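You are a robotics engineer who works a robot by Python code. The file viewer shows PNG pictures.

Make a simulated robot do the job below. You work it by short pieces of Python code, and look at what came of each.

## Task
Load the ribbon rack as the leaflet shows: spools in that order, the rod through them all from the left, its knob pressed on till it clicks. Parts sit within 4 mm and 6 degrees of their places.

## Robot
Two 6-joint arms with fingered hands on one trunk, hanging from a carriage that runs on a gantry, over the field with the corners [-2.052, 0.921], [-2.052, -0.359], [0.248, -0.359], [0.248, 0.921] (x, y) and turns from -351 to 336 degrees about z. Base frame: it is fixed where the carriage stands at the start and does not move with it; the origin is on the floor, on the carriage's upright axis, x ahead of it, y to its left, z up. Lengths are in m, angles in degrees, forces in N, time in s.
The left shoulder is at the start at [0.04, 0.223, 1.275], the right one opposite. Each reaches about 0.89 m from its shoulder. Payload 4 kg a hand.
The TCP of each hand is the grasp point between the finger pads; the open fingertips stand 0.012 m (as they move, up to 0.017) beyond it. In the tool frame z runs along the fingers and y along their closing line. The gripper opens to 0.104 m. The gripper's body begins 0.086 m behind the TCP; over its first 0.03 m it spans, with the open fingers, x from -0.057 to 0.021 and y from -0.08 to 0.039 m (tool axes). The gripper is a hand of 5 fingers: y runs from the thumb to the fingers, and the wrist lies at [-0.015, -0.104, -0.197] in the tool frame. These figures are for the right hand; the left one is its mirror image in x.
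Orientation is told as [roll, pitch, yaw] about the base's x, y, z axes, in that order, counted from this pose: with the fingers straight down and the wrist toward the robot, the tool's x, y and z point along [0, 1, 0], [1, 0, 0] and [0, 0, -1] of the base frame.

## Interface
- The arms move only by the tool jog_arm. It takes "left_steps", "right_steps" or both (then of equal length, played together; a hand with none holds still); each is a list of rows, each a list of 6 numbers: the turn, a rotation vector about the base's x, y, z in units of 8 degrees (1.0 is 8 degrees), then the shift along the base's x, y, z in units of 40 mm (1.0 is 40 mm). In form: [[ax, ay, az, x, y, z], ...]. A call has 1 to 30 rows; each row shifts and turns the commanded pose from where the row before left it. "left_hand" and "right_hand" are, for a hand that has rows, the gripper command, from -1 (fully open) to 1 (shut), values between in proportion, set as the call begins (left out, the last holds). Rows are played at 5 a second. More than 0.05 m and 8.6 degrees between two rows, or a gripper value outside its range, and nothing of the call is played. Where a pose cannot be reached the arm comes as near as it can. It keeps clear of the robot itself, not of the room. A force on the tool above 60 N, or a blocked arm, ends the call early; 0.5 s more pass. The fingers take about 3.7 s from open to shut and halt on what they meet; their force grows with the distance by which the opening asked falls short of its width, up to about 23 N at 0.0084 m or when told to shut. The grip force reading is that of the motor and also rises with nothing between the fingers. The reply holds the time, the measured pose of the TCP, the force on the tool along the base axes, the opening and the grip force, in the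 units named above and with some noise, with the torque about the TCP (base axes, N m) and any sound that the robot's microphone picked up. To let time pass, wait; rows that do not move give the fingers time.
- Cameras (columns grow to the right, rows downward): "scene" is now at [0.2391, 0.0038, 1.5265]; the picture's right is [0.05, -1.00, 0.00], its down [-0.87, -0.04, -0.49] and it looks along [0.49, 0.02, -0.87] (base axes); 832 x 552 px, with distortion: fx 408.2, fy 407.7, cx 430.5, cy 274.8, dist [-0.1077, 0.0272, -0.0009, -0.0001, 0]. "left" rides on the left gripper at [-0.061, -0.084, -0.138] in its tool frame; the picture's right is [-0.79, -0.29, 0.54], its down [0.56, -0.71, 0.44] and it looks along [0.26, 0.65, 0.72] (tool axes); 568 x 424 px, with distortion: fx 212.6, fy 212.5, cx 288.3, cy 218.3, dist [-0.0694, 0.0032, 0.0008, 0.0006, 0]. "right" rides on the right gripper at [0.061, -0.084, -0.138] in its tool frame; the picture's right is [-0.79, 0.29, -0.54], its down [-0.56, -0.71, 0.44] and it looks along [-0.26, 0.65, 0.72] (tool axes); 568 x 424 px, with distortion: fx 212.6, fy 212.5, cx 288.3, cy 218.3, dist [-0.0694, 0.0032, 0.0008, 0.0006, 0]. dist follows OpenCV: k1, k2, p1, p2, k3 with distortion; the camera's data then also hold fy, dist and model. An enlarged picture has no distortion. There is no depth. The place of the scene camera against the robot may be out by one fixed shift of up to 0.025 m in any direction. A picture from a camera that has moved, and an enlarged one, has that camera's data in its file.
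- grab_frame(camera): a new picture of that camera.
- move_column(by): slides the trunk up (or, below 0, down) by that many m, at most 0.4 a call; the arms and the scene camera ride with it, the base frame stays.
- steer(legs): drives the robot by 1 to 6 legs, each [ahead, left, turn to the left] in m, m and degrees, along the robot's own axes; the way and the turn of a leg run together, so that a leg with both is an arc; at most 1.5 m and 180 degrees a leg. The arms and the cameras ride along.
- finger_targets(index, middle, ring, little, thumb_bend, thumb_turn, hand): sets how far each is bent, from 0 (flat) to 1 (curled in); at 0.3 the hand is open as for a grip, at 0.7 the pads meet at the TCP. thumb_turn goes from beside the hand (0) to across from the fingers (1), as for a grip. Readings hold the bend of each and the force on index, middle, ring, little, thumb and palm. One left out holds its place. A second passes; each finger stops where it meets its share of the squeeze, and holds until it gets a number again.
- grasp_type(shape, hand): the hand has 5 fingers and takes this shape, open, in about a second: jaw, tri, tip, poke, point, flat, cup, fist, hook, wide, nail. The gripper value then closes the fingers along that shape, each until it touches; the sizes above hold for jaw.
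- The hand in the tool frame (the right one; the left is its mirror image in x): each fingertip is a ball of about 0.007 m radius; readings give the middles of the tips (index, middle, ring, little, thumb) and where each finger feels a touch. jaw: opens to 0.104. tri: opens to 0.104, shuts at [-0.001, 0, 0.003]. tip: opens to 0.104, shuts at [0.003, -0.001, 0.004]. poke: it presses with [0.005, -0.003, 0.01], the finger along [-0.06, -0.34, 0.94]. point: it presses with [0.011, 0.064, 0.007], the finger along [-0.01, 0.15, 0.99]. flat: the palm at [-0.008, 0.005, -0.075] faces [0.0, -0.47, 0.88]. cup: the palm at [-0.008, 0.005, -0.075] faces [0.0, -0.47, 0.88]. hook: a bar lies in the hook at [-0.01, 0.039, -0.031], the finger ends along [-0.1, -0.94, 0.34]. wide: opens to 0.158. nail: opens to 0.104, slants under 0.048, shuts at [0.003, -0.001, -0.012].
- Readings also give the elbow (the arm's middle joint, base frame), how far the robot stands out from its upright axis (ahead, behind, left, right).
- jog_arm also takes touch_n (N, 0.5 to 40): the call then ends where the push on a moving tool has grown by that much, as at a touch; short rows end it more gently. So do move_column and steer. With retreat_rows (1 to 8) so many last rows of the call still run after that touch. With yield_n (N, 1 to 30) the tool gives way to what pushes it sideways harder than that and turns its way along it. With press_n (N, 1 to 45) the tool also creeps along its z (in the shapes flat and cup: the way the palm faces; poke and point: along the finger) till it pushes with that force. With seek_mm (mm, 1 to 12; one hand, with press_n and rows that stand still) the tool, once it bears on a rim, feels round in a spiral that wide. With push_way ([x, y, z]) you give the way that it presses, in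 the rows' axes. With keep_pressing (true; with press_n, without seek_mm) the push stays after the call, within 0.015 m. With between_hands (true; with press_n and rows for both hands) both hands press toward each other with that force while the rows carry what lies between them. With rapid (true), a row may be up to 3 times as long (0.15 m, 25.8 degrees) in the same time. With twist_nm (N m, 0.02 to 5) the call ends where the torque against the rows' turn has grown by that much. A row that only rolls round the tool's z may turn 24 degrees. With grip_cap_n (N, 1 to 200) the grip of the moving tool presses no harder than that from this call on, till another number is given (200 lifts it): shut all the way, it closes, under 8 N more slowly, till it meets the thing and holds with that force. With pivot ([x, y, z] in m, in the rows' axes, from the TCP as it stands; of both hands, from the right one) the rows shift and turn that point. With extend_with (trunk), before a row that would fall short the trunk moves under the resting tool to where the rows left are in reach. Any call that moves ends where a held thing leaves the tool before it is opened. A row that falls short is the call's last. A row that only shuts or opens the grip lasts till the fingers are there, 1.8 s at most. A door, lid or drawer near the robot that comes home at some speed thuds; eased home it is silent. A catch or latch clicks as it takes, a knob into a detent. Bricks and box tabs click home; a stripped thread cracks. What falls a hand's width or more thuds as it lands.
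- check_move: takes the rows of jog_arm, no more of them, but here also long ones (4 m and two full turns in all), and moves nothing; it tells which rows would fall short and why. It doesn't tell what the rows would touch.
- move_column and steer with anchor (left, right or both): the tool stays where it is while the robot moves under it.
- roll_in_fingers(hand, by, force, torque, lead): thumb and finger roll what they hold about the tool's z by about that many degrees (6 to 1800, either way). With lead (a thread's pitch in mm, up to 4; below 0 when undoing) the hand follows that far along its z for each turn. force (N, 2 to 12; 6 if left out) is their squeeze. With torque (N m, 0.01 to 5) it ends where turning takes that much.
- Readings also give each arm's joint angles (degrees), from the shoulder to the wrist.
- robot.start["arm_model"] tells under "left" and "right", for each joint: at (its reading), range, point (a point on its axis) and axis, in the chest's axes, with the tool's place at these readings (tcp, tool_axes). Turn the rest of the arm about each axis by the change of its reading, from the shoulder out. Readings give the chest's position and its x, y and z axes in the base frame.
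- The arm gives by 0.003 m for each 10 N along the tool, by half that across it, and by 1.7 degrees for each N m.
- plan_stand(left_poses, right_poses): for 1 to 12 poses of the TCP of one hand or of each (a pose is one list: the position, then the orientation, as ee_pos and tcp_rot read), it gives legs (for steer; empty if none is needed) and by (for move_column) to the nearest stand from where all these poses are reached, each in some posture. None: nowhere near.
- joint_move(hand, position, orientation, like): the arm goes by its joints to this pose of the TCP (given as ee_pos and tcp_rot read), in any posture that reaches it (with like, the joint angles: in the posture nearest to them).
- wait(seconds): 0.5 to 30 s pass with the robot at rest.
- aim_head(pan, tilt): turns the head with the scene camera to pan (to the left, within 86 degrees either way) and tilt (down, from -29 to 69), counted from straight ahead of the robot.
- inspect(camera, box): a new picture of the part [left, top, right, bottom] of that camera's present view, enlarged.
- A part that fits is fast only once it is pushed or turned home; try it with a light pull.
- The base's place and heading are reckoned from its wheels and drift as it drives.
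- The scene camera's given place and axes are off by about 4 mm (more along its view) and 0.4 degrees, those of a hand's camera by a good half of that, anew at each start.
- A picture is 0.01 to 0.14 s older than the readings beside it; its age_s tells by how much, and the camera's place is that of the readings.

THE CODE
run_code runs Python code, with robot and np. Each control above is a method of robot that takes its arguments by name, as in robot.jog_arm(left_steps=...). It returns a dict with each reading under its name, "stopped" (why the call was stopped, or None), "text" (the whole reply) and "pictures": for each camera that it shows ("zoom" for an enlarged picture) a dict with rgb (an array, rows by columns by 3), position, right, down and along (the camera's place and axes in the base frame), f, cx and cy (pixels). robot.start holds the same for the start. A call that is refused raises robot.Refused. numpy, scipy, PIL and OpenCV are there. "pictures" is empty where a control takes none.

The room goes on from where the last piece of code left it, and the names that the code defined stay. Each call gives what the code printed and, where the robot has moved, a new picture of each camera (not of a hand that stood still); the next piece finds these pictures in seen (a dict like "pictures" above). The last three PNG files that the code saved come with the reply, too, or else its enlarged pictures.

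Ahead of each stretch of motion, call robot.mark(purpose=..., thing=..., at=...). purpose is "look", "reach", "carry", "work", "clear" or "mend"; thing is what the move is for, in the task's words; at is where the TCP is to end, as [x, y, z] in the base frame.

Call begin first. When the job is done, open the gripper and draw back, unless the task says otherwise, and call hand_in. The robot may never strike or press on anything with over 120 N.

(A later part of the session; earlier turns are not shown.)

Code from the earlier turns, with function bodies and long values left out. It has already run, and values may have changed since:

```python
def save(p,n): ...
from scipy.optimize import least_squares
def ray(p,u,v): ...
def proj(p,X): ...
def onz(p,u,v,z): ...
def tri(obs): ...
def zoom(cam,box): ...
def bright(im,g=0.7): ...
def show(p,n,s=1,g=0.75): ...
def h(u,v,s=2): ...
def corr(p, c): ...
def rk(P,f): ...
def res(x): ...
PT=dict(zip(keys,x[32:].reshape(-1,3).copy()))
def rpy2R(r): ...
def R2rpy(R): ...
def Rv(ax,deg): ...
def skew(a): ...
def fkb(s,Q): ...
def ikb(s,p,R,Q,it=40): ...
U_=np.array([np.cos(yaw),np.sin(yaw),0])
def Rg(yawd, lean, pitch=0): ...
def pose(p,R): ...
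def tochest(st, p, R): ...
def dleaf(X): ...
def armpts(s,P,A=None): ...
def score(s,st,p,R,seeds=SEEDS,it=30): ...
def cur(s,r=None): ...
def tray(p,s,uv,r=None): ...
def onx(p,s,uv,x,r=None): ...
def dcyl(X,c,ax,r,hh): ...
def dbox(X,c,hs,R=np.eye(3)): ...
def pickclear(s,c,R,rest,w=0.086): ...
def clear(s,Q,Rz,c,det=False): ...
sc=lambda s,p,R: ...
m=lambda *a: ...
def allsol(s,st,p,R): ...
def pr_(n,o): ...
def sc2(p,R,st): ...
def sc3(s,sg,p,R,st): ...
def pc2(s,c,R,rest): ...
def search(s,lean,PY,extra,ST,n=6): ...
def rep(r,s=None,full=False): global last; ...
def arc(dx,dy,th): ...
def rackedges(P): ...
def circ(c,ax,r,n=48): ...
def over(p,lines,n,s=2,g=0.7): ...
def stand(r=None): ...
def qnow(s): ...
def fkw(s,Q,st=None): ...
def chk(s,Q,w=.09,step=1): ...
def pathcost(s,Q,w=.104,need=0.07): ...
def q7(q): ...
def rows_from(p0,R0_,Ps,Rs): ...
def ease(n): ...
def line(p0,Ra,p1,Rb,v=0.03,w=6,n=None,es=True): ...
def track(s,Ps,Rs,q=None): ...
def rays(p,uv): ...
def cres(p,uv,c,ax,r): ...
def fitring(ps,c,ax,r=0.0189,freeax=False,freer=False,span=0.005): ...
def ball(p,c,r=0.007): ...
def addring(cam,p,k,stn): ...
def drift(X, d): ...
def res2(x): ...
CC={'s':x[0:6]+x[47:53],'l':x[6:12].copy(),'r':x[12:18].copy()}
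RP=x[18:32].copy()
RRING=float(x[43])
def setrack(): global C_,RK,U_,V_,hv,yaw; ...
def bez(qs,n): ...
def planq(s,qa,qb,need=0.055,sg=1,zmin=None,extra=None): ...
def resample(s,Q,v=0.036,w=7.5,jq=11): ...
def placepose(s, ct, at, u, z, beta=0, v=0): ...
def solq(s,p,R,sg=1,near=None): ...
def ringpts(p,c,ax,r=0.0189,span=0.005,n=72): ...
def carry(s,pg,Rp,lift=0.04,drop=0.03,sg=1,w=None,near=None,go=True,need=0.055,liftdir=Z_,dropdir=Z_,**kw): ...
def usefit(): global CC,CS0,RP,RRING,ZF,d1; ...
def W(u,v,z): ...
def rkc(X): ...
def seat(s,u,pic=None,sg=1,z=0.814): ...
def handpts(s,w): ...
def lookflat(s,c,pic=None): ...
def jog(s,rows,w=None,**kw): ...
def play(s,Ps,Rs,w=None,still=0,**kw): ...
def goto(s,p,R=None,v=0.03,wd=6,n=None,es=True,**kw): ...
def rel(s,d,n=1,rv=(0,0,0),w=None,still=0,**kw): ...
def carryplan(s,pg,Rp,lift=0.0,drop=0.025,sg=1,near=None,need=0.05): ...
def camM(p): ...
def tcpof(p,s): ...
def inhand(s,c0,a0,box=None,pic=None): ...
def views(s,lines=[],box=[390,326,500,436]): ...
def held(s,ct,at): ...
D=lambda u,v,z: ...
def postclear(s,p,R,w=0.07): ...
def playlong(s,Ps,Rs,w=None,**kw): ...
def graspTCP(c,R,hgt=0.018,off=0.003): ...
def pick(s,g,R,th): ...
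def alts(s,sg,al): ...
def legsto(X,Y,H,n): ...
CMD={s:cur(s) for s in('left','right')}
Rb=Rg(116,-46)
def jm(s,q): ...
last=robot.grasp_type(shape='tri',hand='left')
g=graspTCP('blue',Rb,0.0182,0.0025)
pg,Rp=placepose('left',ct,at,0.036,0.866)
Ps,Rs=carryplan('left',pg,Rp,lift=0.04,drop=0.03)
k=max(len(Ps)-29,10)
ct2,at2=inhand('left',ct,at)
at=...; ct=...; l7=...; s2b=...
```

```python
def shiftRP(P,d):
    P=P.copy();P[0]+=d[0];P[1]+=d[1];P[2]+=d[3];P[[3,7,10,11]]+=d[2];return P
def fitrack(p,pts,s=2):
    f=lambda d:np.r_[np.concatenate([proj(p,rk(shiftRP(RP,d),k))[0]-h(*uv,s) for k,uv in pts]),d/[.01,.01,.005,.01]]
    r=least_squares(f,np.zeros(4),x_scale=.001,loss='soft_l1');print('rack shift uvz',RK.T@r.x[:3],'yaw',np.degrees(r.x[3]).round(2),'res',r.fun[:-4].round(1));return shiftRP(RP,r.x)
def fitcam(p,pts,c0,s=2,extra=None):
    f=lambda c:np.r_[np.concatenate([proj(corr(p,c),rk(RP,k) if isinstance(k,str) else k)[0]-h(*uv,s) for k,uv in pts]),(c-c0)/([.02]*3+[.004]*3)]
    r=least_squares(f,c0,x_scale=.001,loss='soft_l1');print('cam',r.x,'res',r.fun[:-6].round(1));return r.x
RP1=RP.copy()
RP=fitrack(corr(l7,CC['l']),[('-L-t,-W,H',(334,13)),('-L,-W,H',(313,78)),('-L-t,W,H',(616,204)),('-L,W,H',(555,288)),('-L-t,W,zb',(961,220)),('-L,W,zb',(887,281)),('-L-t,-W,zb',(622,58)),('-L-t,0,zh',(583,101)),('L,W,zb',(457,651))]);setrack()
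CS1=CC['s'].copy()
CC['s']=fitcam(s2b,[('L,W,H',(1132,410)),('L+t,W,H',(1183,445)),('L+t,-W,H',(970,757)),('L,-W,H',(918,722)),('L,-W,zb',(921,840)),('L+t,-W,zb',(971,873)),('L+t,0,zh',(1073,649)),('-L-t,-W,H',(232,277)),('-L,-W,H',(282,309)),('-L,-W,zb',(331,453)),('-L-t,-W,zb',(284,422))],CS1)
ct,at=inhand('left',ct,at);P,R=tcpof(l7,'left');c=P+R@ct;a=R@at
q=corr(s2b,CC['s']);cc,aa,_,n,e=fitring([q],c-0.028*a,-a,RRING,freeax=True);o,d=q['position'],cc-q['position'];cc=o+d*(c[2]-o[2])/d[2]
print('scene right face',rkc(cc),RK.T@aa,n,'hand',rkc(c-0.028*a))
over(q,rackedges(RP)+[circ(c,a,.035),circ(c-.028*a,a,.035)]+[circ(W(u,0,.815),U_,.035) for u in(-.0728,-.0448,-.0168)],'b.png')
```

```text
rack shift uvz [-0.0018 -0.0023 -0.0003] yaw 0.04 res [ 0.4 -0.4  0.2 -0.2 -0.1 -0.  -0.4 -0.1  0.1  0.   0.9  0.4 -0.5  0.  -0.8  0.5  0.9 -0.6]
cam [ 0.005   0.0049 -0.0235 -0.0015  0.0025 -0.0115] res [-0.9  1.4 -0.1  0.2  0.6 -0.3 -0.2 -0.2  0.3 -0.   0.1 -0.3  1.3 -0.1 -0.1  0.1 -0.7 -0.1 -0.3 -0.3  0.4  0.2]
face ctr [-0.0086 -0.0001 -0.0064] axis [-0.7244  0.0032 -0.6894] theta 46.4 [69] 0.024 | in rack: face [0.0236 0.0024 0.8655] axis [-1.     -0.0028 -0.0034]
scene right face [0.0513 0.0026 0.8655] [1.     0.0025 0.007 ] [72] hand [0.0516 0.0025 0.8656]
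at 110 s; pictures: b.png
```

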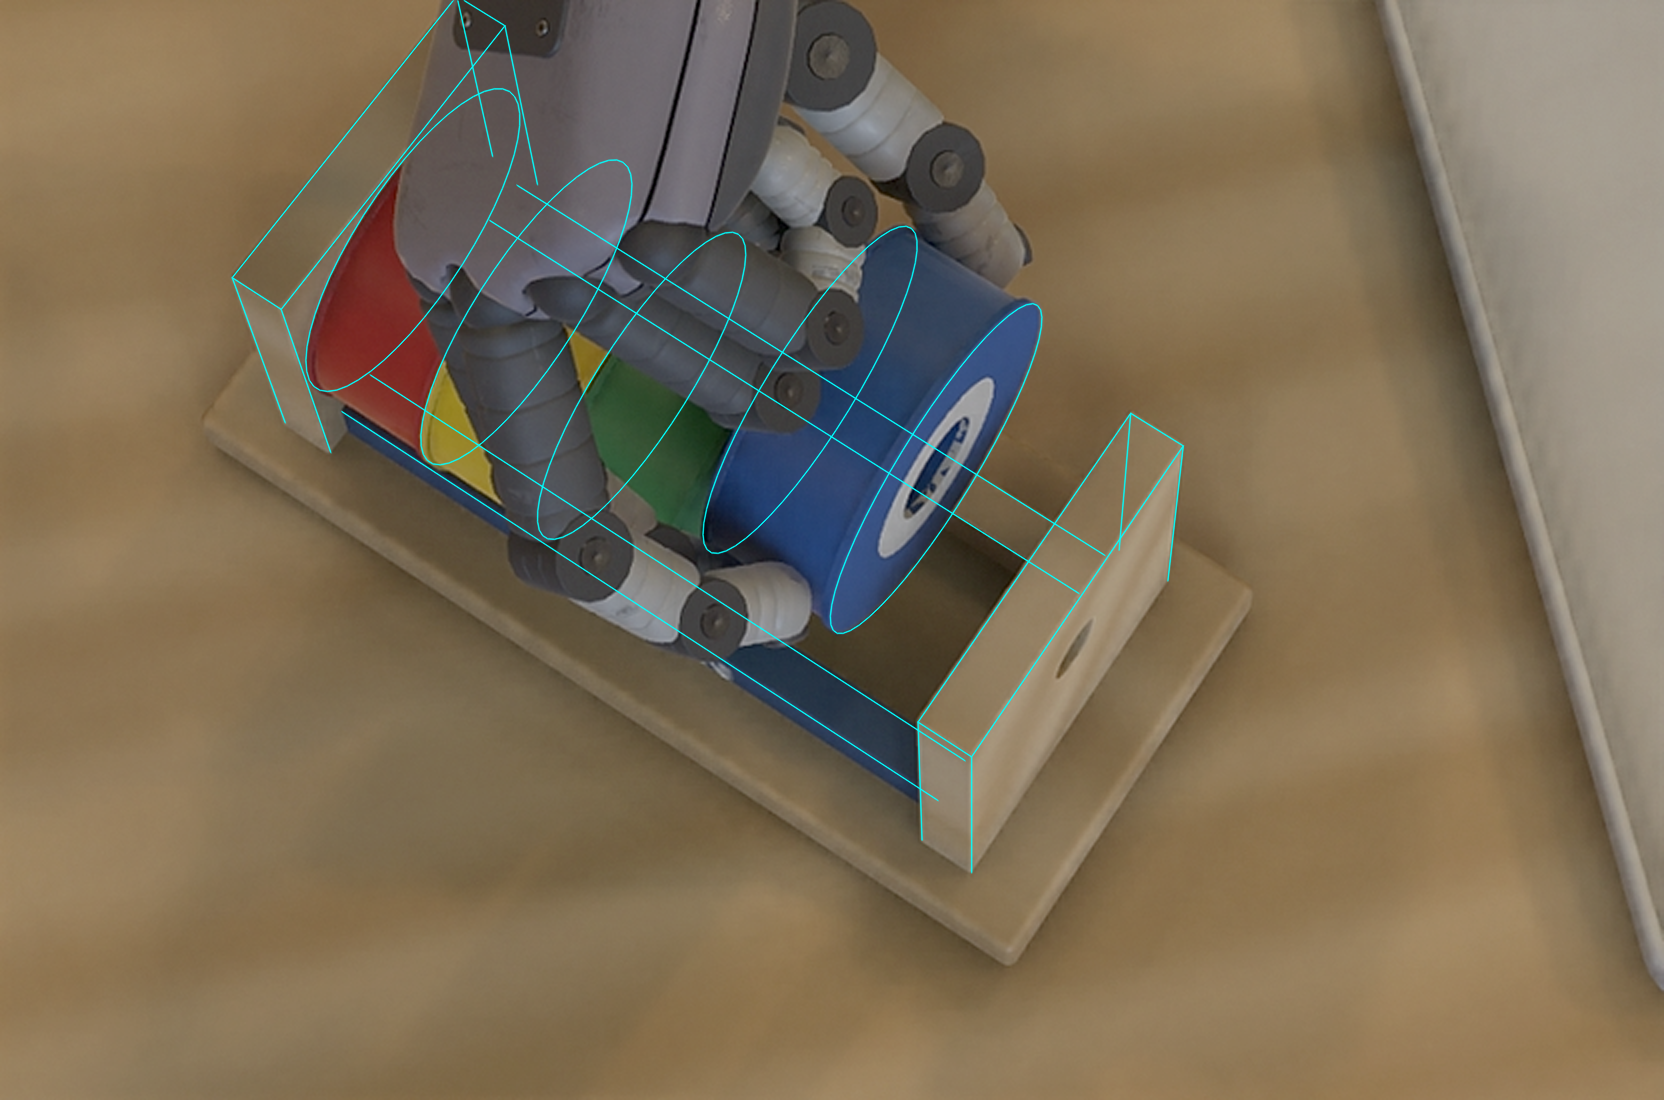

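```python
P,R=CMD['left']
play('left',[P+D(-0.003,-0.001,-0.006),P+D(-0.006,-0.002,-0.016),P+D(-0.007,-0.0024,-0.026),P+D(-0.008,-0.0024,-0.036),P+D(-0.0085,-0.0024,-0.043),P+D(-0.0095,-0.0024,-0.047),P+D(-0.011,-0.0024,-0.049),P+D(-0.0122,-0.0024,-0.050)],[R]*8,touch_n=2.5)
def both(ct,at):
    ct,at=inhand('left',ct,at);l7=zoom('left',[230,130,480,350]);s2b=zoom('scene',[365,290,465,385]);P,R=tcpof(l7,'left');c=P+R@ct;a=R@at
    q=corr(s2b,CC['s'])
    try:
        cc,aa,_,n,e=fitring([q],c-0.028*a,-a,RRING,freeax=False);o,d=q['position'],cc-q['position'];cc=o+d*(c[2]-o[2])/d[2];print('scene right face',rkc(cc),n,round(e*1e3,3),'hand',rkc(c-0.028*a))
    except Exception as ex:print(ex)
    over(q,rackedges(RP)[:16]+[circ(c-.028*a,a,.035)],'b.png');over(corr(l7,CC['l']),rackedges(RP)[:16],'a.png');return ct,at
ct,at=both(ct,at)
```

```text
t 112.9 stopped None
left ee_pos=[0.4564, 0.0334, 0.8177] tcp_rot=[43.9, 0.1, -135.6] force=[-0.2, 0.2, 0.0] moment=[0.0, 0.0, 0.01] grip_width=0.0648 finger forces=[4.2, 3.6, 0.1, 0.0, 7.9, 0.0] joint angles=[-24.3, 41.0, 0.0, 62.5, -77.7, 82.8, -16.9]
   left_touch: [[-0.0084, 0.0317, 0.0031], [0.01, 0.0317, 0.0044], -, -, [0.0005, -0.0361, 0.0018]]
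   left joints allow a turn about the tool's z of: [120.0, -170.0]
   lag mm [ 0.5 -0.   0.6] deg [-0.  -0.2  0.2]
face ctr [-0.0646 -0.0713 -0.1249] axis [-0.9011  0.3005 -0.3127] theta 70.9 [0] 0.0 | in rack: face [-0.1104  0.0723  0.8631] axis [-0.8669 -0.298  -0.3996]
scene right face [-0.0904  0.0852  0.8631] [0] 0.0 hand [-0.0861  0.0807  0.8743]
at 113 s; pictures: scene, left, b.png, a.png
```

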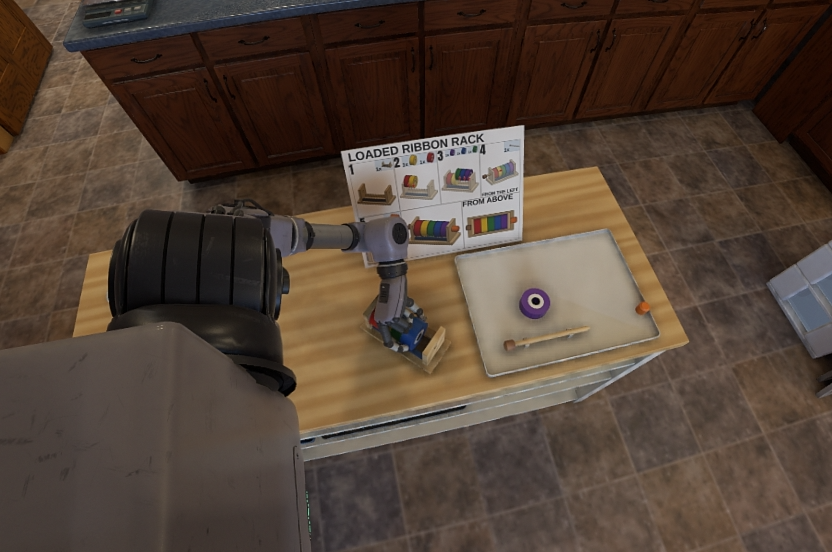

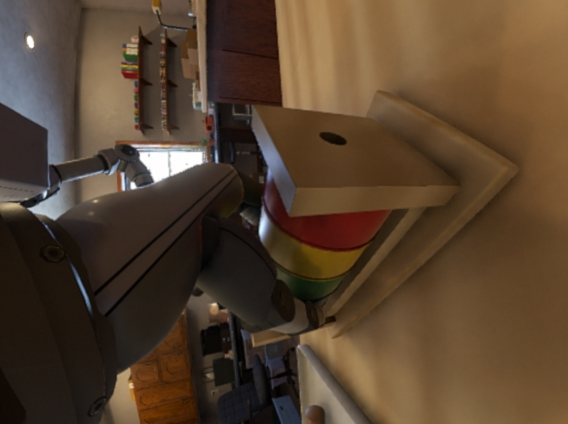

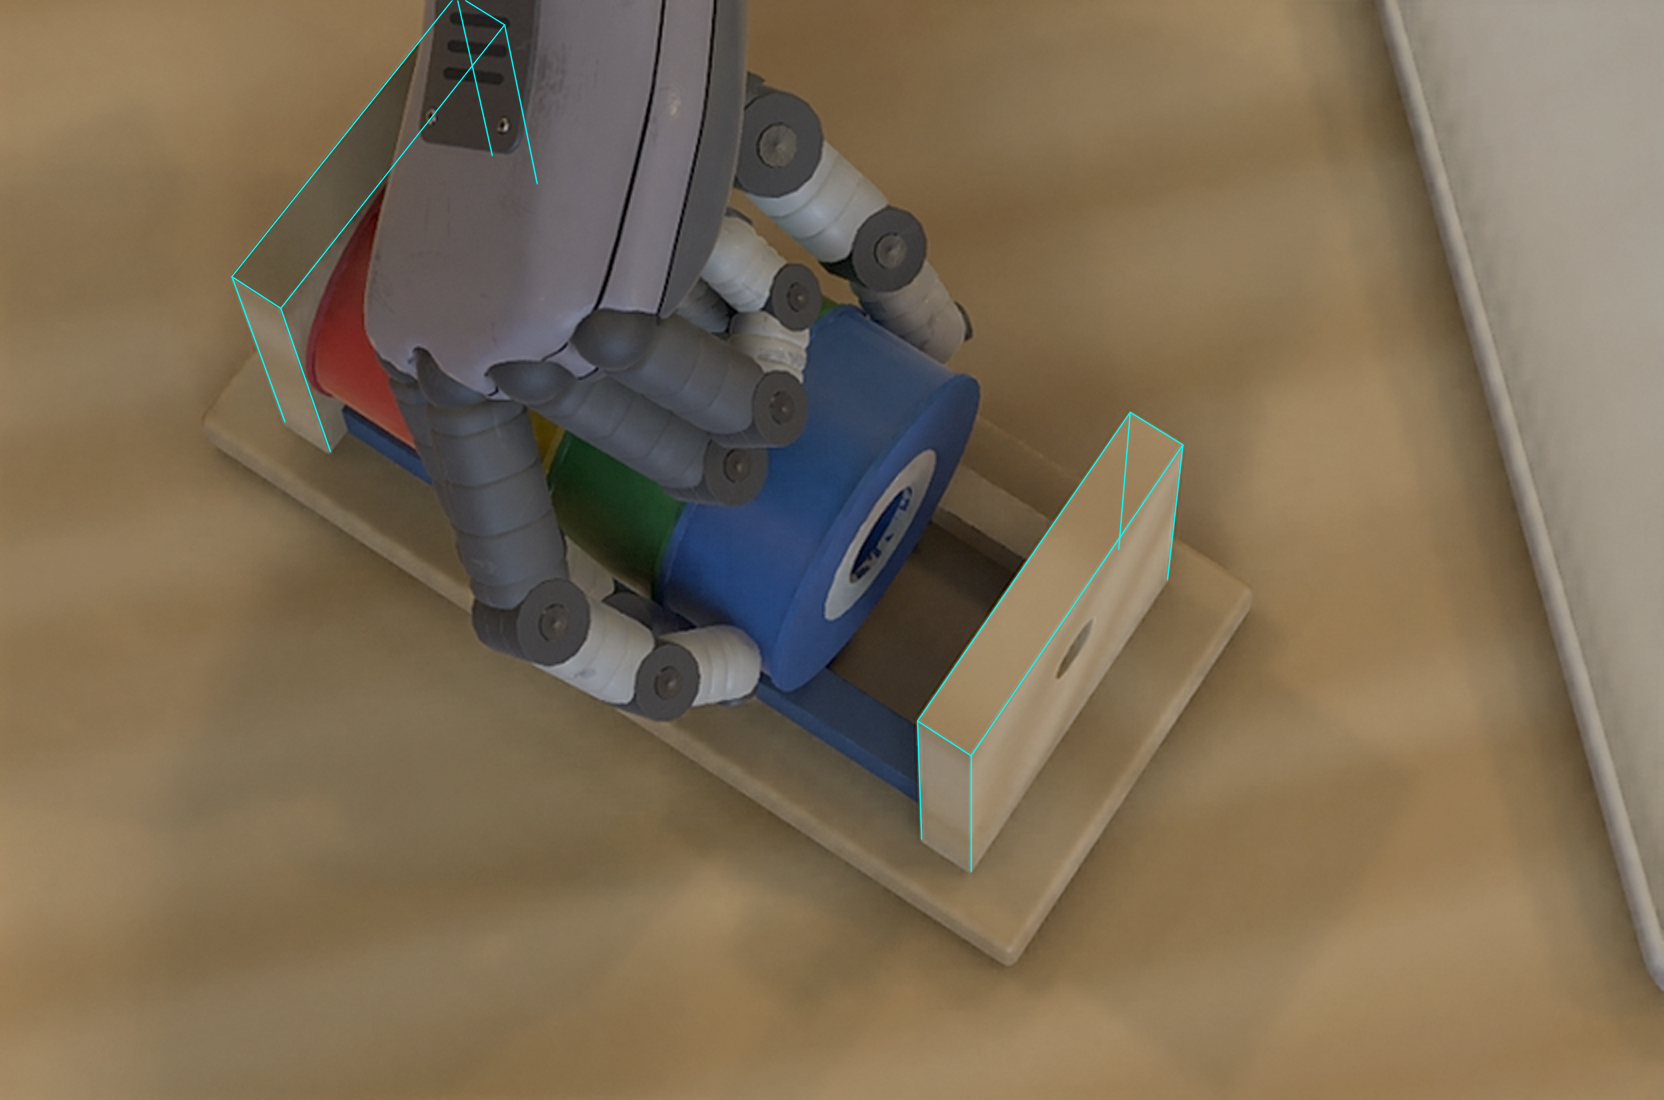

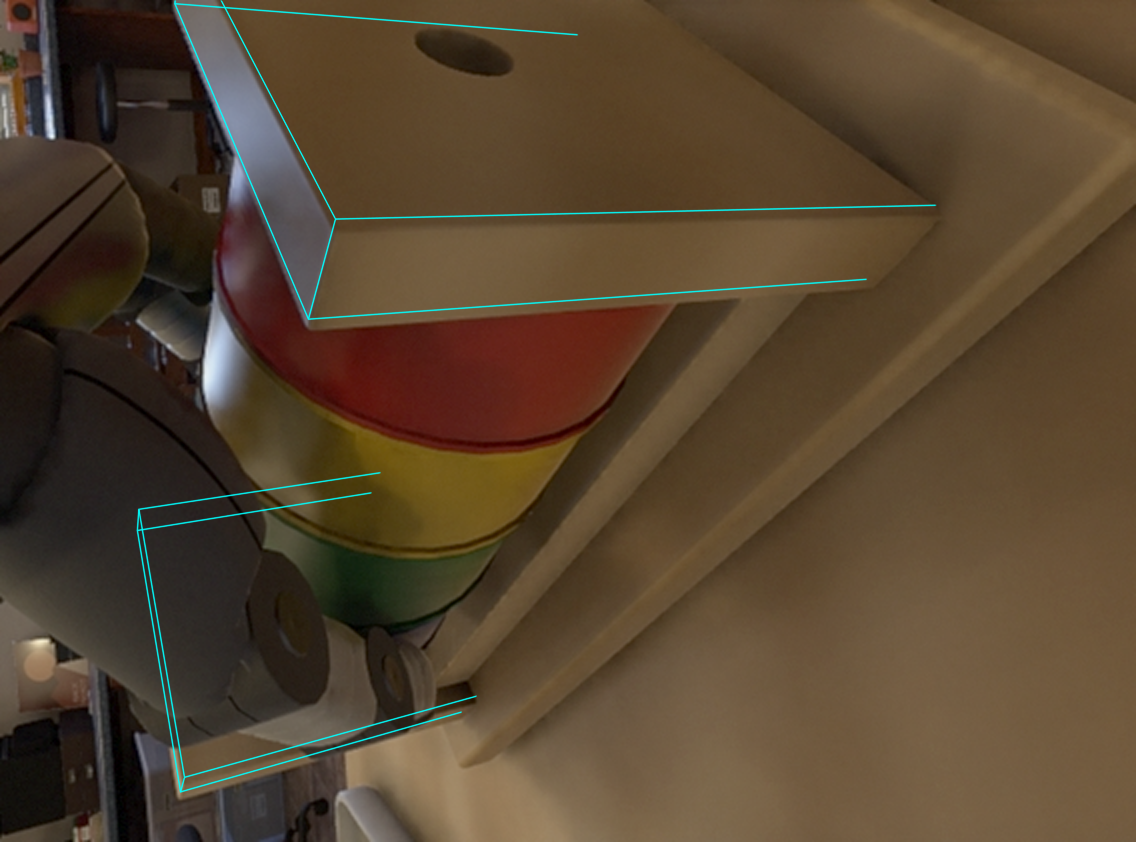

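```python
def sceneface(u,z,pic=None):
    q=corr(zoom('scene',[385,305,455,370]),CC['s']);cc,aa,_,n,e=fitring([q],W(u,0,z),U_,RRING,freeax=True);o,d=q['position'],cc-q['position'];cc=o+d*(z-o[2])/d[2]
    print('scene face',rkc(cc),RK.T@aa,n,round(e*1e3,3))
    if pic:over(q,rackedges(RP)[:16]+[circ(cc,aa,.035)],pic)
    return rkc(cc)
lh=zoom('left',[305,115,365,160])
f_=sceneface(0.0395,0.8155)
if abs(f_[0]-0.0395)<0.0012:
    P,R=CMD['left']
    robot.mark(purpose='clear',thing='blue spool',at=[float(v) for v in P+D(0,0,0.065)])
    rel('left',[0,0,0],w=0.084)
    play('left',[P+D(0,0,0.006),P+D(0,0,0.02),P+D(0.001,0,0.044),P+D(0.002,0,0.065)],[R]*4)
    sceneface(0.0395,0.815,'b.png')
for y in(20,28,35,45,75,90):print(y,pc2('left','purple',Rg(y,-46),[]));[pr_(dz,[o for o in allsol('left',stand(),graspTCP('purple',Rg(y,-46),dz),Rg(y,-46)) if o[0][4]>0]) for dz in(.018,.06,.08)]
```

```text
scene face [0.0398 0.0002 0.8155] [1.     0.0018 0.0052] [72] 0.078
t 114.5 stopped None
left ee_pos=[0.4563, 0.0336, 0.8178] tcp_rot=[43.8, 0.2, -135.6] force=[0.2, 0.4, 0.8] moment=[0.01, 0.0, -0.03] grip_width=0.0852 finger forces=[0.1, 0.0, 0.1, 0.0, 0.0, 0.0] joint angles=[-24.4, 41.0, 0.0, 62.6, -77.7, 82.8, -16.8]
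   left_mean force: [-0.17, -0.4, -0.14]
   right_mean force: [-0.23, 0.16, 0.08]
   left joints allow a turn about the tool's z of: [120.0, -170.0]
   lag mm [0.4 0.2 0.7] deg [ 0.1 -0.2  0.2]
t 115.9 stopped None
left ee_pos=[0.4578, 0.0341, 0.8831] tcp_rot=[43.8, 0.2, -135.6] force=[1.1, 0.7, 0.4] moment=[-0.03, 0.02, 0.01] grip_width=0.0852 finger forces=[0.0, 0.0, 0.0, 0.0, 0.1, 0.0] joint angles=[-34.6, 50.9, 0.0, 78.2, -67.2, 76.7, -9.6]
   left joints allow a turn about the tool's z of: [120.0, -150.0]
   lag mm [0.5 2.1 1. ] deg [ 0.1 -0.2  0.2]
scene face [0.0399 0.0001 0.815 ] [ 1.     -0.0011  0.0045] [72] 0.047
20 ('rod', 55)
   0.018 
   0.06 [12, 26, 33, -66, 41, 128] m31 c67
   0.08 [9, 28, 41, -69, 40, 135] m37 c85
28 ('rod', 49)
   0.018 [15, 22, 23, -54, 36, 115] m21 c31
   0.06 [6, 25, 42, -65, 31, 134] m38 c65
   0.08 [4, 27, 49, -69, 30, 142] m30 c84
35 ('rod', 43)
   0.018 [9, 20, 33, -51, 26, 119] m31 c29
   0.06 [3, 24, 48, -65, 23, 139] m33 c58
   0.08 [0, 26, 54, -71, 22, 148] m24 c74
45 ('rod', 36)
   0.018 [5, 17, 43, -43, 13, 117] m40 c6
   0.06 [-1, 22, 55, -68, 11, 148] m24 c36
   0.08 [-3, 25, 60, -83, 11, 165] m7 c60
75 ('rod', 20)
   0.018 [0, 19, 70, 148, 27, -56] m16 c34
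   0.06 [-3, 22, 80, 156, 33, -63] m8 c62
   0.08 [-5, 23, 85, 159, 37, -64] m5 c78
90 ('rod', 17)
   0.018 [3, 13, 70, 136, 42, -43] m28 c54
   0.06 [-1, 15, 81, 143, 48, -50] m21 c94
   0.08 [-2, 16, 86, 146, 51, -53] m18 c107
at 116 s; pictures: scene, left, b.png
```

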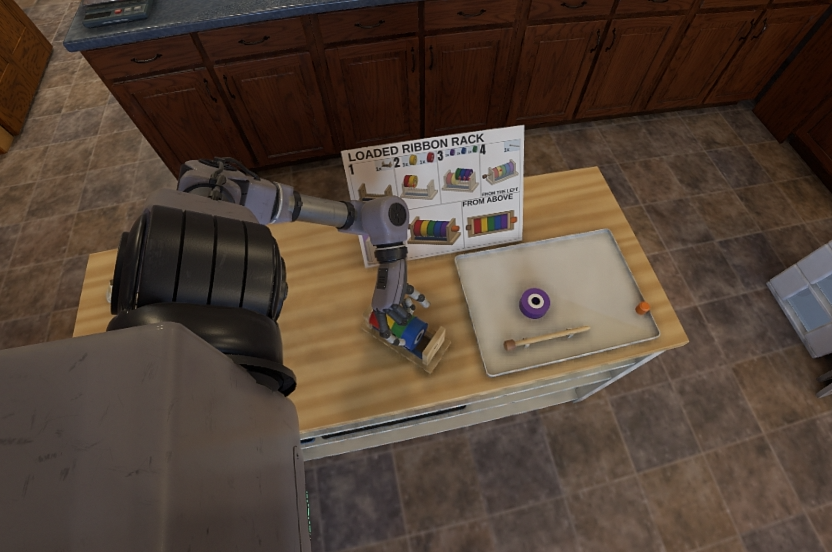

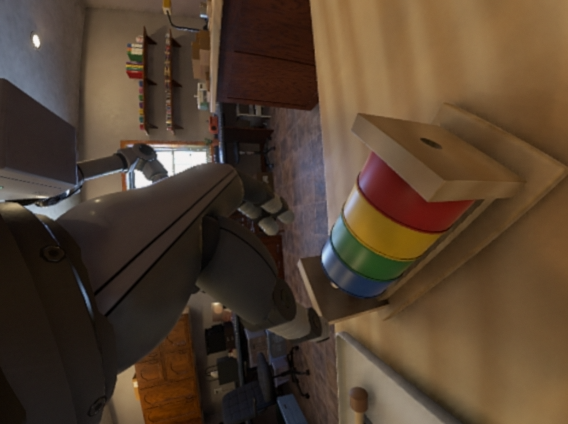

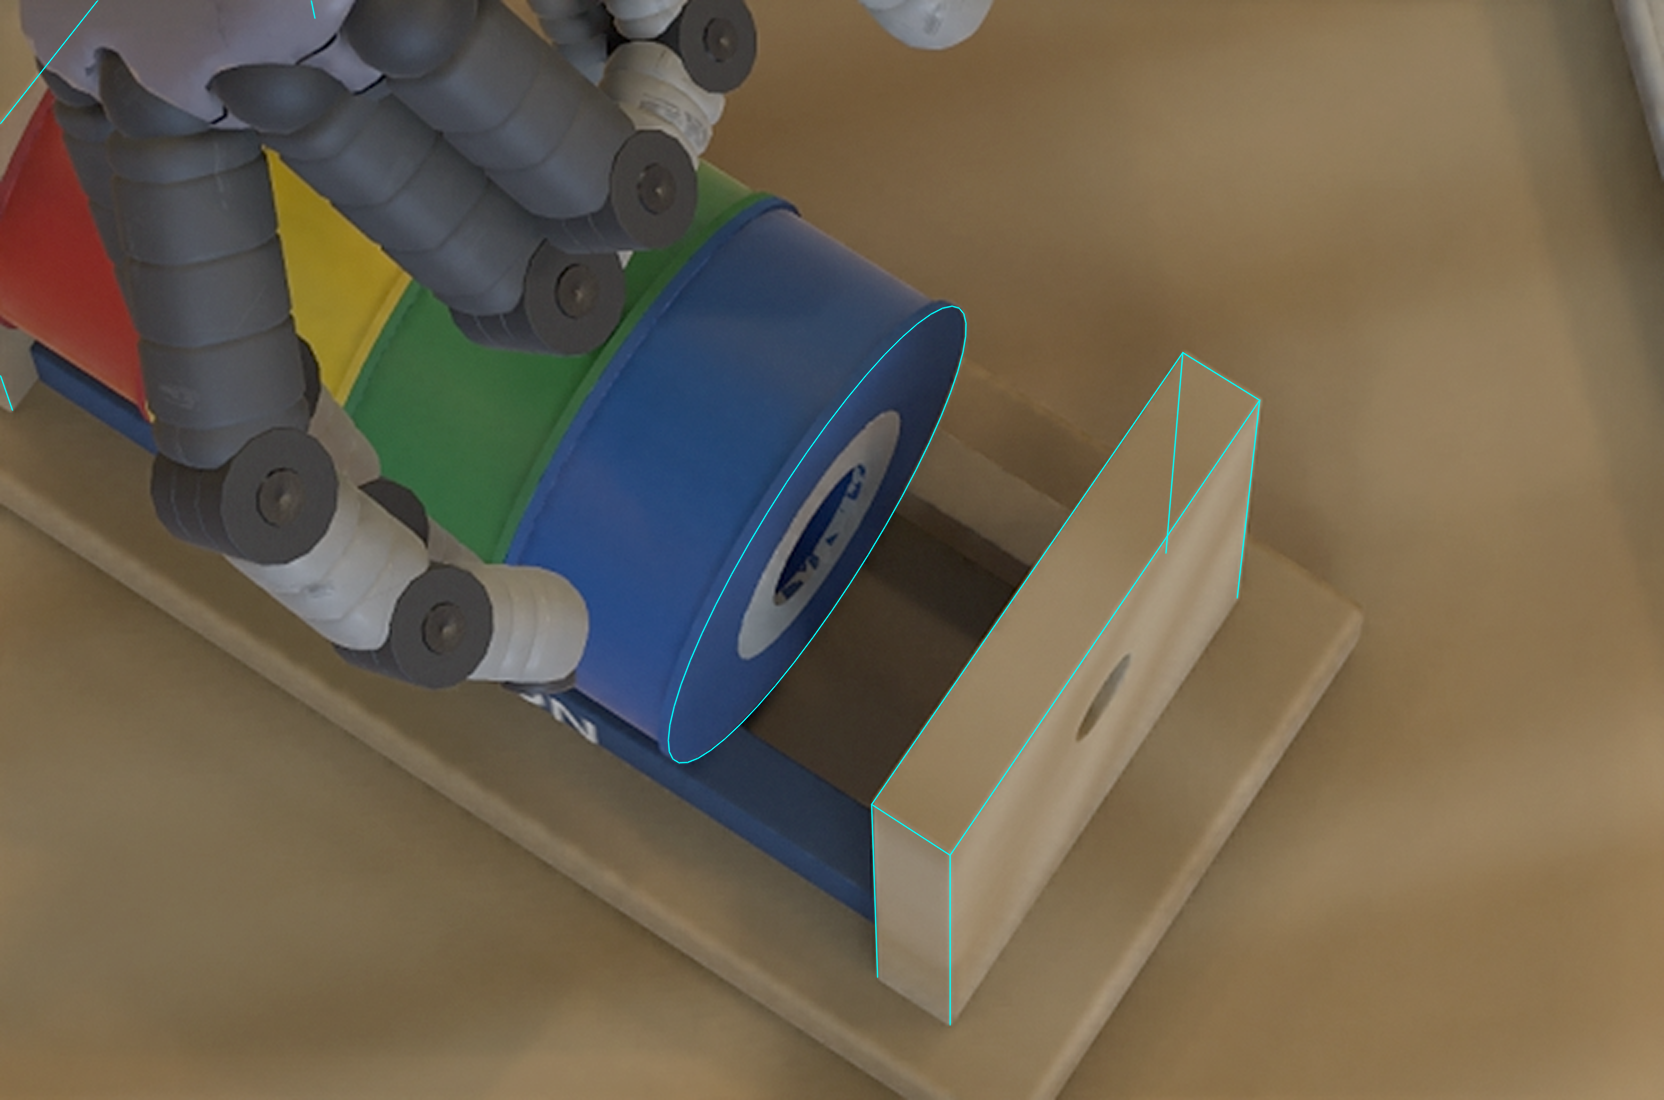

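```python
s2c=zoom('scene',[495,275,660,360])
Rpu=Rg(30,-46);PT['purple'][:2]+=[-0.0015,-0.0005];g=graspTCP('purple',Rpu,0.018,0.0025)
robot.mark(purpose='reach',thing='purple spool',at=[float(v) for v in g])
Ps,Rs=carryplan('left',g+[0,0,0.034],Rpu,drop=0.02);playlong('left',Ps,Rs)
cy=lookflat('left','purple','a.png')
```

```text
goal [3, 26, 48, -67, 28, 140] m32 c76
plan cost 0.706 clear [-14   4  26  48  65  78  88  80  69  56  40  20  -2] 
 [[0.457, 0.032, 0.882], [0.538, 0.042, 0.917], [0.588, 0.047, 0.932], [0.624, 0.05, 0.929], [0.66, 0.051, 0.91], [0.706, 0.054, 0.88], [0.761, 0.06, 0.836]]
rows 24
t 121.8 stopped None
left ee_pos=[0.7605, 0.0597, 0.8169] tcp_rot=[-45.9, 0.1, 29.8] force=[0.5, -0.1, 0.2] moment=[-0.01, -0.06, 0.01] grip_width=0.0852 finger forces=[0.1, 0.0, 0.0, 0.0, 0.0, 0.0] joint angles=[5.5, 24.6, 0.0, 42.4, -62.9, 29.1, 132.8]
   left joints allow a turn about the tool's z of: [20.0, 0.0]
   lag mm [-0.3  0.1  0.6] deg [ 0.   0.1 -0.2]
purple seen [0.7627 0.0583 0.7935] model [0.762  0.0574 0.7927] [43] 0.03
at 122 s; pictures: scene, left, a.png
```

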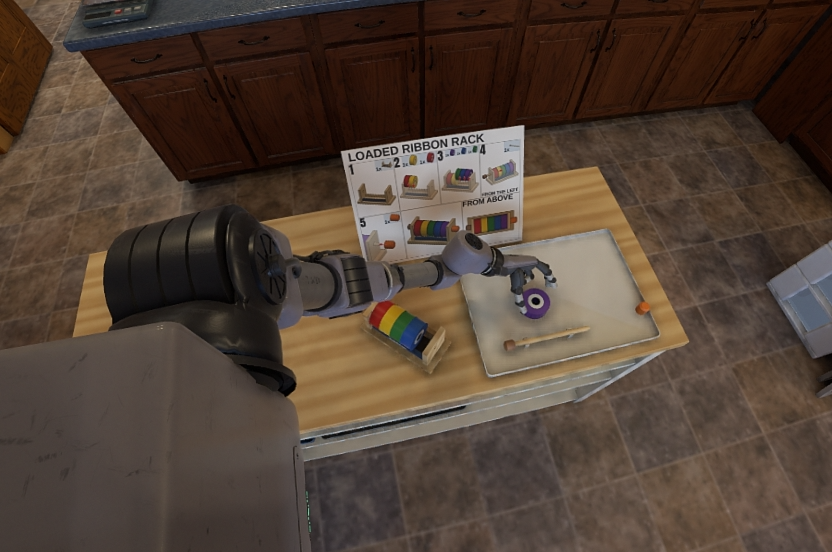

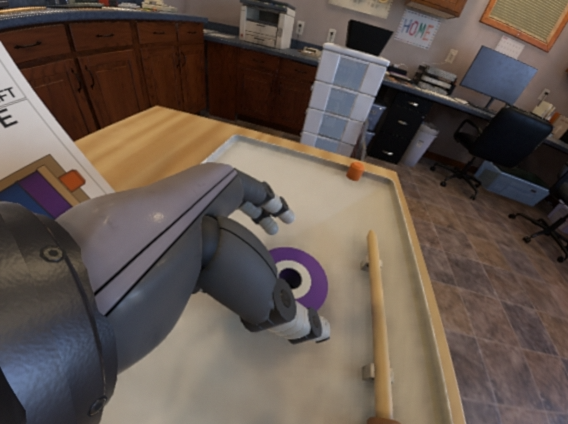

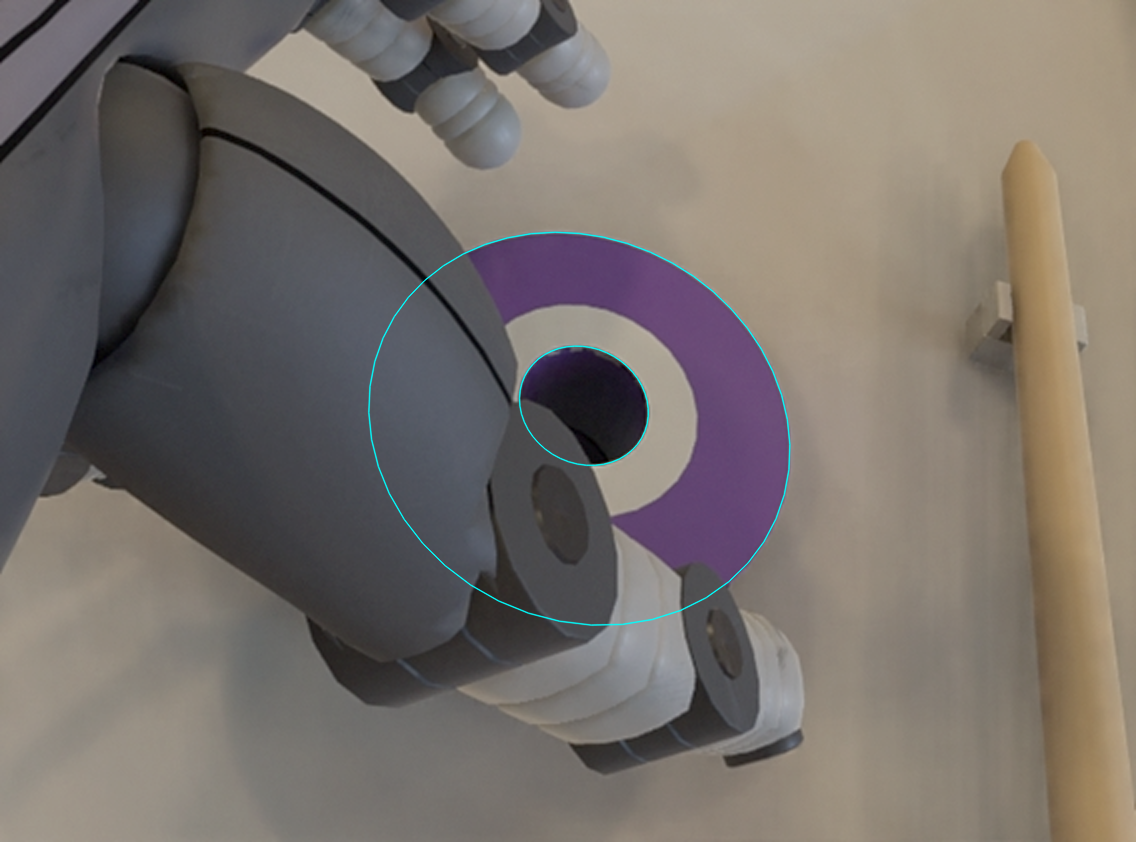

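```python
lrod0=zoom('left',[330,215,430,424]);lknob=zoom('left',[330,150,385,195])
PT['purple'][:2]=[0.7612,0.0574];g=graspTCP('purple',Rpu,0.0178,0.0025)
ct,at=pick('left',g,Rpu,46)
```

```text
t 123.6 stopped None
left ee_pos=[0.7609, 0.0614, 0.7826] tcp_rot=[-46.0, -0.1, 29.9] force=[-0.1, 0.1, -0.3] moment=[-0.02, 0.0, 0.01] grip_width=0.0852 finger forces=[0.0, 0.2, 0.0, 0.0, 0.0, 0.1] joint angles=[12.1, 21.5, 0.0, 27.6, -53.4, 32.8, 117.2]
   left joints allow a turn about the tool's z of: [10.0, -10.0]
   lag mm [1.  1.8 0.5] deg [ 0.  -0.1 -0.1]
t 125.3 stopped None
left ee_pos=[0.7607, 0.0616, 0.7825] tcp_rot=[-45.9, -0.1, 29.8] force=[0.3, 0.3, -0.4] moment=[0.01, 0.01, 0.01] grip_width=0.065 finger forces=[3.4, 3.8, 0.0, 0.0, 7.0, 0.0] joint angles=[12.0, 21.5, 0.0, 27.7, -53.5, 32.7, 117.3]
   left_mean force: [-0.12, 0.08, 0.27]
   left_touch: [[-0.0077, 0.0346, 0.0031], [0.01, 0.0328, 0.0048], -, -, [0.0007, -0.0355, 0.0027]]
   right_mean force: [0.14, 0.04, -0.06]
   left joints allow a turn about the tool's z of: [10.0, -10.0]
   lag mm [0.8 2.  0.4] deg [ 0.1 -0.  -0.2]
[[-0.0091, 0.0391, 0.0038], [0.0099, 0.0377, 0.0036], [0.0261, -0.0065, -0.0598], [0.0414, -0.0085, -0.0659], [0.0006, -0.0416, 0.0033]]
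face ctr [-0.0102  0.0006 -0.0051] axis [-0.7191  0.0033 -0.6949] theta 46.0 [72] 0.03 | in rack: face [0.2189 0.2345 0.794 ] axis [0.0037 0.0044 1.    ]
tips below face mm [np.float64(6.8), np.float64(20.3), np.float64(13.7)]
at 125 s; pictures: scene, left, a.png
```

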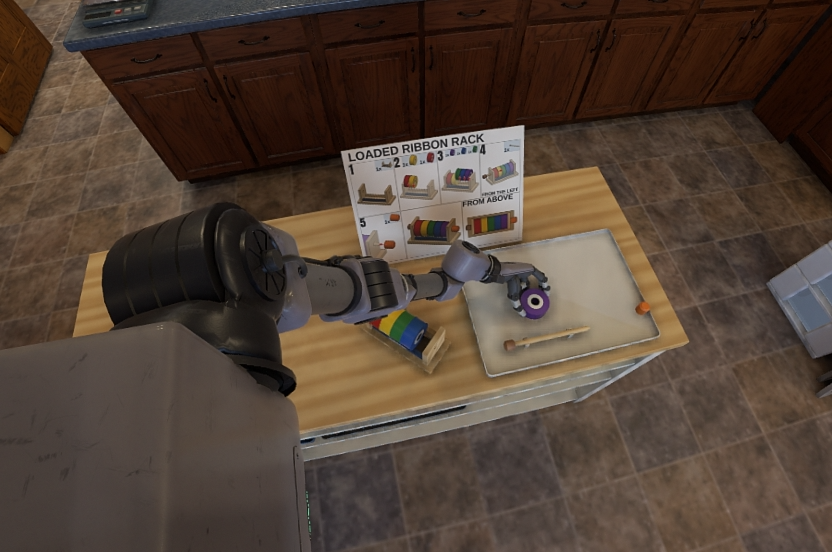

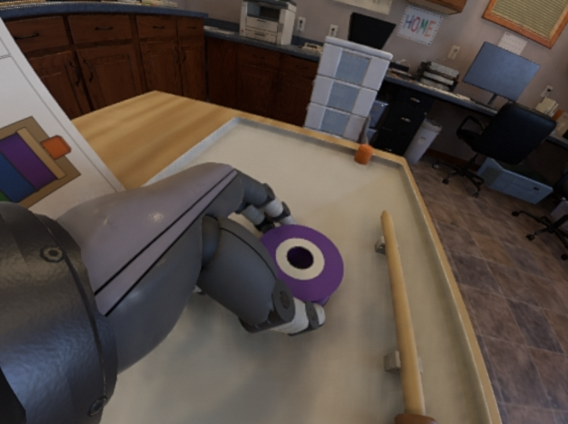

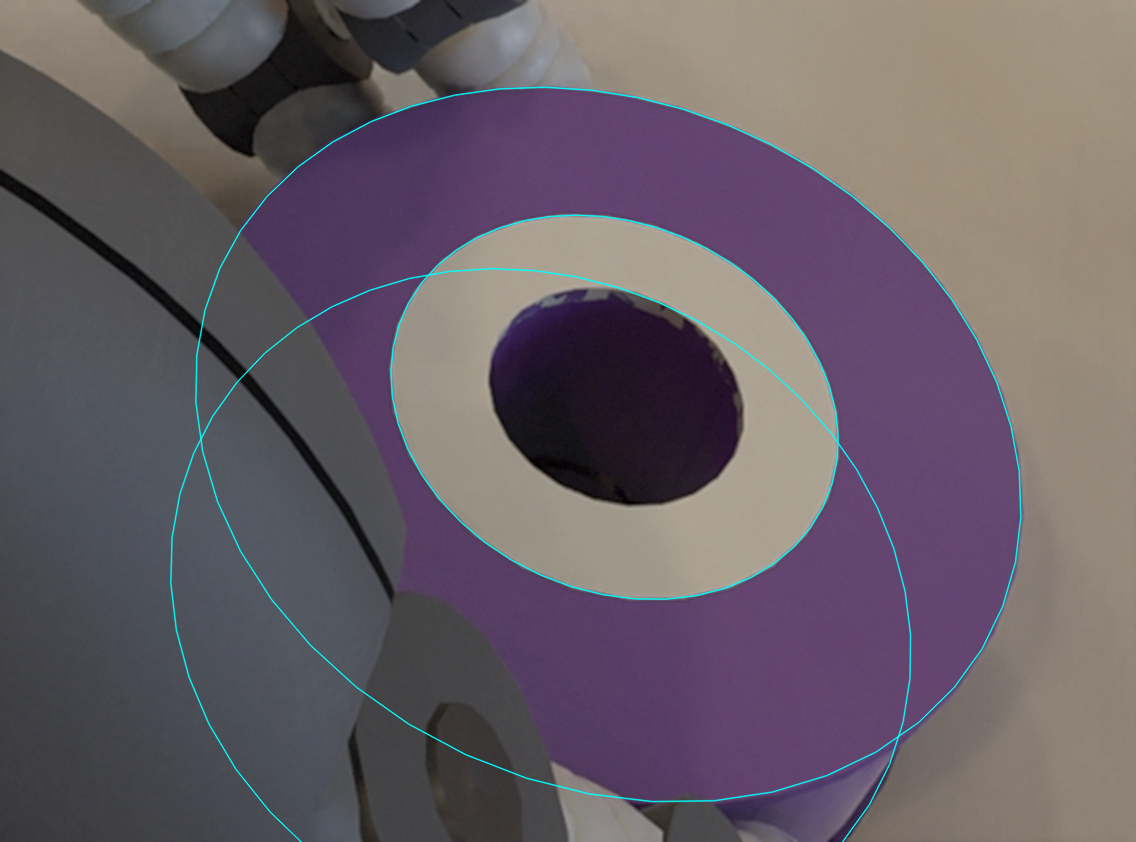

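```python
lrod1=zoom('left',[345,200,450,424])
robot.mark(purpose='carry',thing='purple spool',at=[float(v) for v in W(0.053,0,0.818)])
pg,Rp=placepose('left',ct,at,0.0562,0.895)
Ps,Rs=carryplan('left',pg,Rp,lift=0.04,drop=0.014);print(len(Ps))
playlong('left',Ps,Rs);ct,at=both(ct,at)
```

```text
goal [-35, 53, 85, -66, 74, -3] m31 c116
plan cost 0.686 clear [-16   4  25  45  64  81  80  75  69  62  50  36  15] 
 [[0.76, 0.06, 0.822], [0.702, 0.047, 0.865], [0.653, 0.038, 0.905], [0.613, 0.029, 0.936], [0.577, 0.02, 0.952], [0.536, 0.013, 0.946], [0.478, 0.012, 0.912]]
rows 24
31
t 129.0 stopped None
left ee_pos=[0.6601, 0.0412, 0.8979] tcp_rot=[-4.9, -23.6, -42.3] force=[-0.2, -0.2, -0.9] moment=[0.02, -0.04, -0.01] grip_width=0.065 finger forces=[3.5, 3.7, 0.0, 0.1, 7.4, 0.0] joint angles=[-10.9, 39.4, 0.0, 68.6, -63.4, 53.1, 81.7]
   left_touch: [[-0.0083, 0.0343, 0.0028], [0.0096, 0.033, 0.0041], -, -, [-0.0006, -0.0357, 0.0009]]
   left joints allow a turn about the tool's z of: [290.0, -40.0]
   lag mm [-0.   1.6 -0.7] deg [-0.4 -0.1 -0.2]
t 132.6 stopped None
left ee_pos=[0.4773, 0.0113, 0.8986] tcp_rot=[44.1, -0.1, -135.6] force=[0.7, 0.2, -0.6] moment=[0.02, 0.0, -0.01] grip_width=0.065 finger forces=[3.6, 3.7, 0.1, 0.1, 7.2, 0.0] joint angles=[-32.9, 50.8, 0.0, 82.6, -68.5, 76.0, -4.1]
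   left_touch: [[-0.0077, 0.0335, 0.0031], [0.0097, 0.0324, 0.0033], -, -, [0.0004, -0.0362, 0.0015]]
   left joints allow a turn about the tool's z of: [120.0, -150.0]
   lag mm [-0.5 -0.5  0.2] deg [-0.1  0.   0.2]
face ctr [-0.0103  0.0003 -0.0051] axis [-0.7178  0.0037 -0.6962] theta 45.9 [72] 0.032 | in rack: face [ 0.0426 -0.0004  0.8948] axis [-1.     -0.0032  0.0022]
scene right face [0.0699 0.0003 0.8948] [72] 0.107 hand [ 0.0706 -0.0003  0.8947]
at 133 s; pictures: scene, left, b.png, a.png
```

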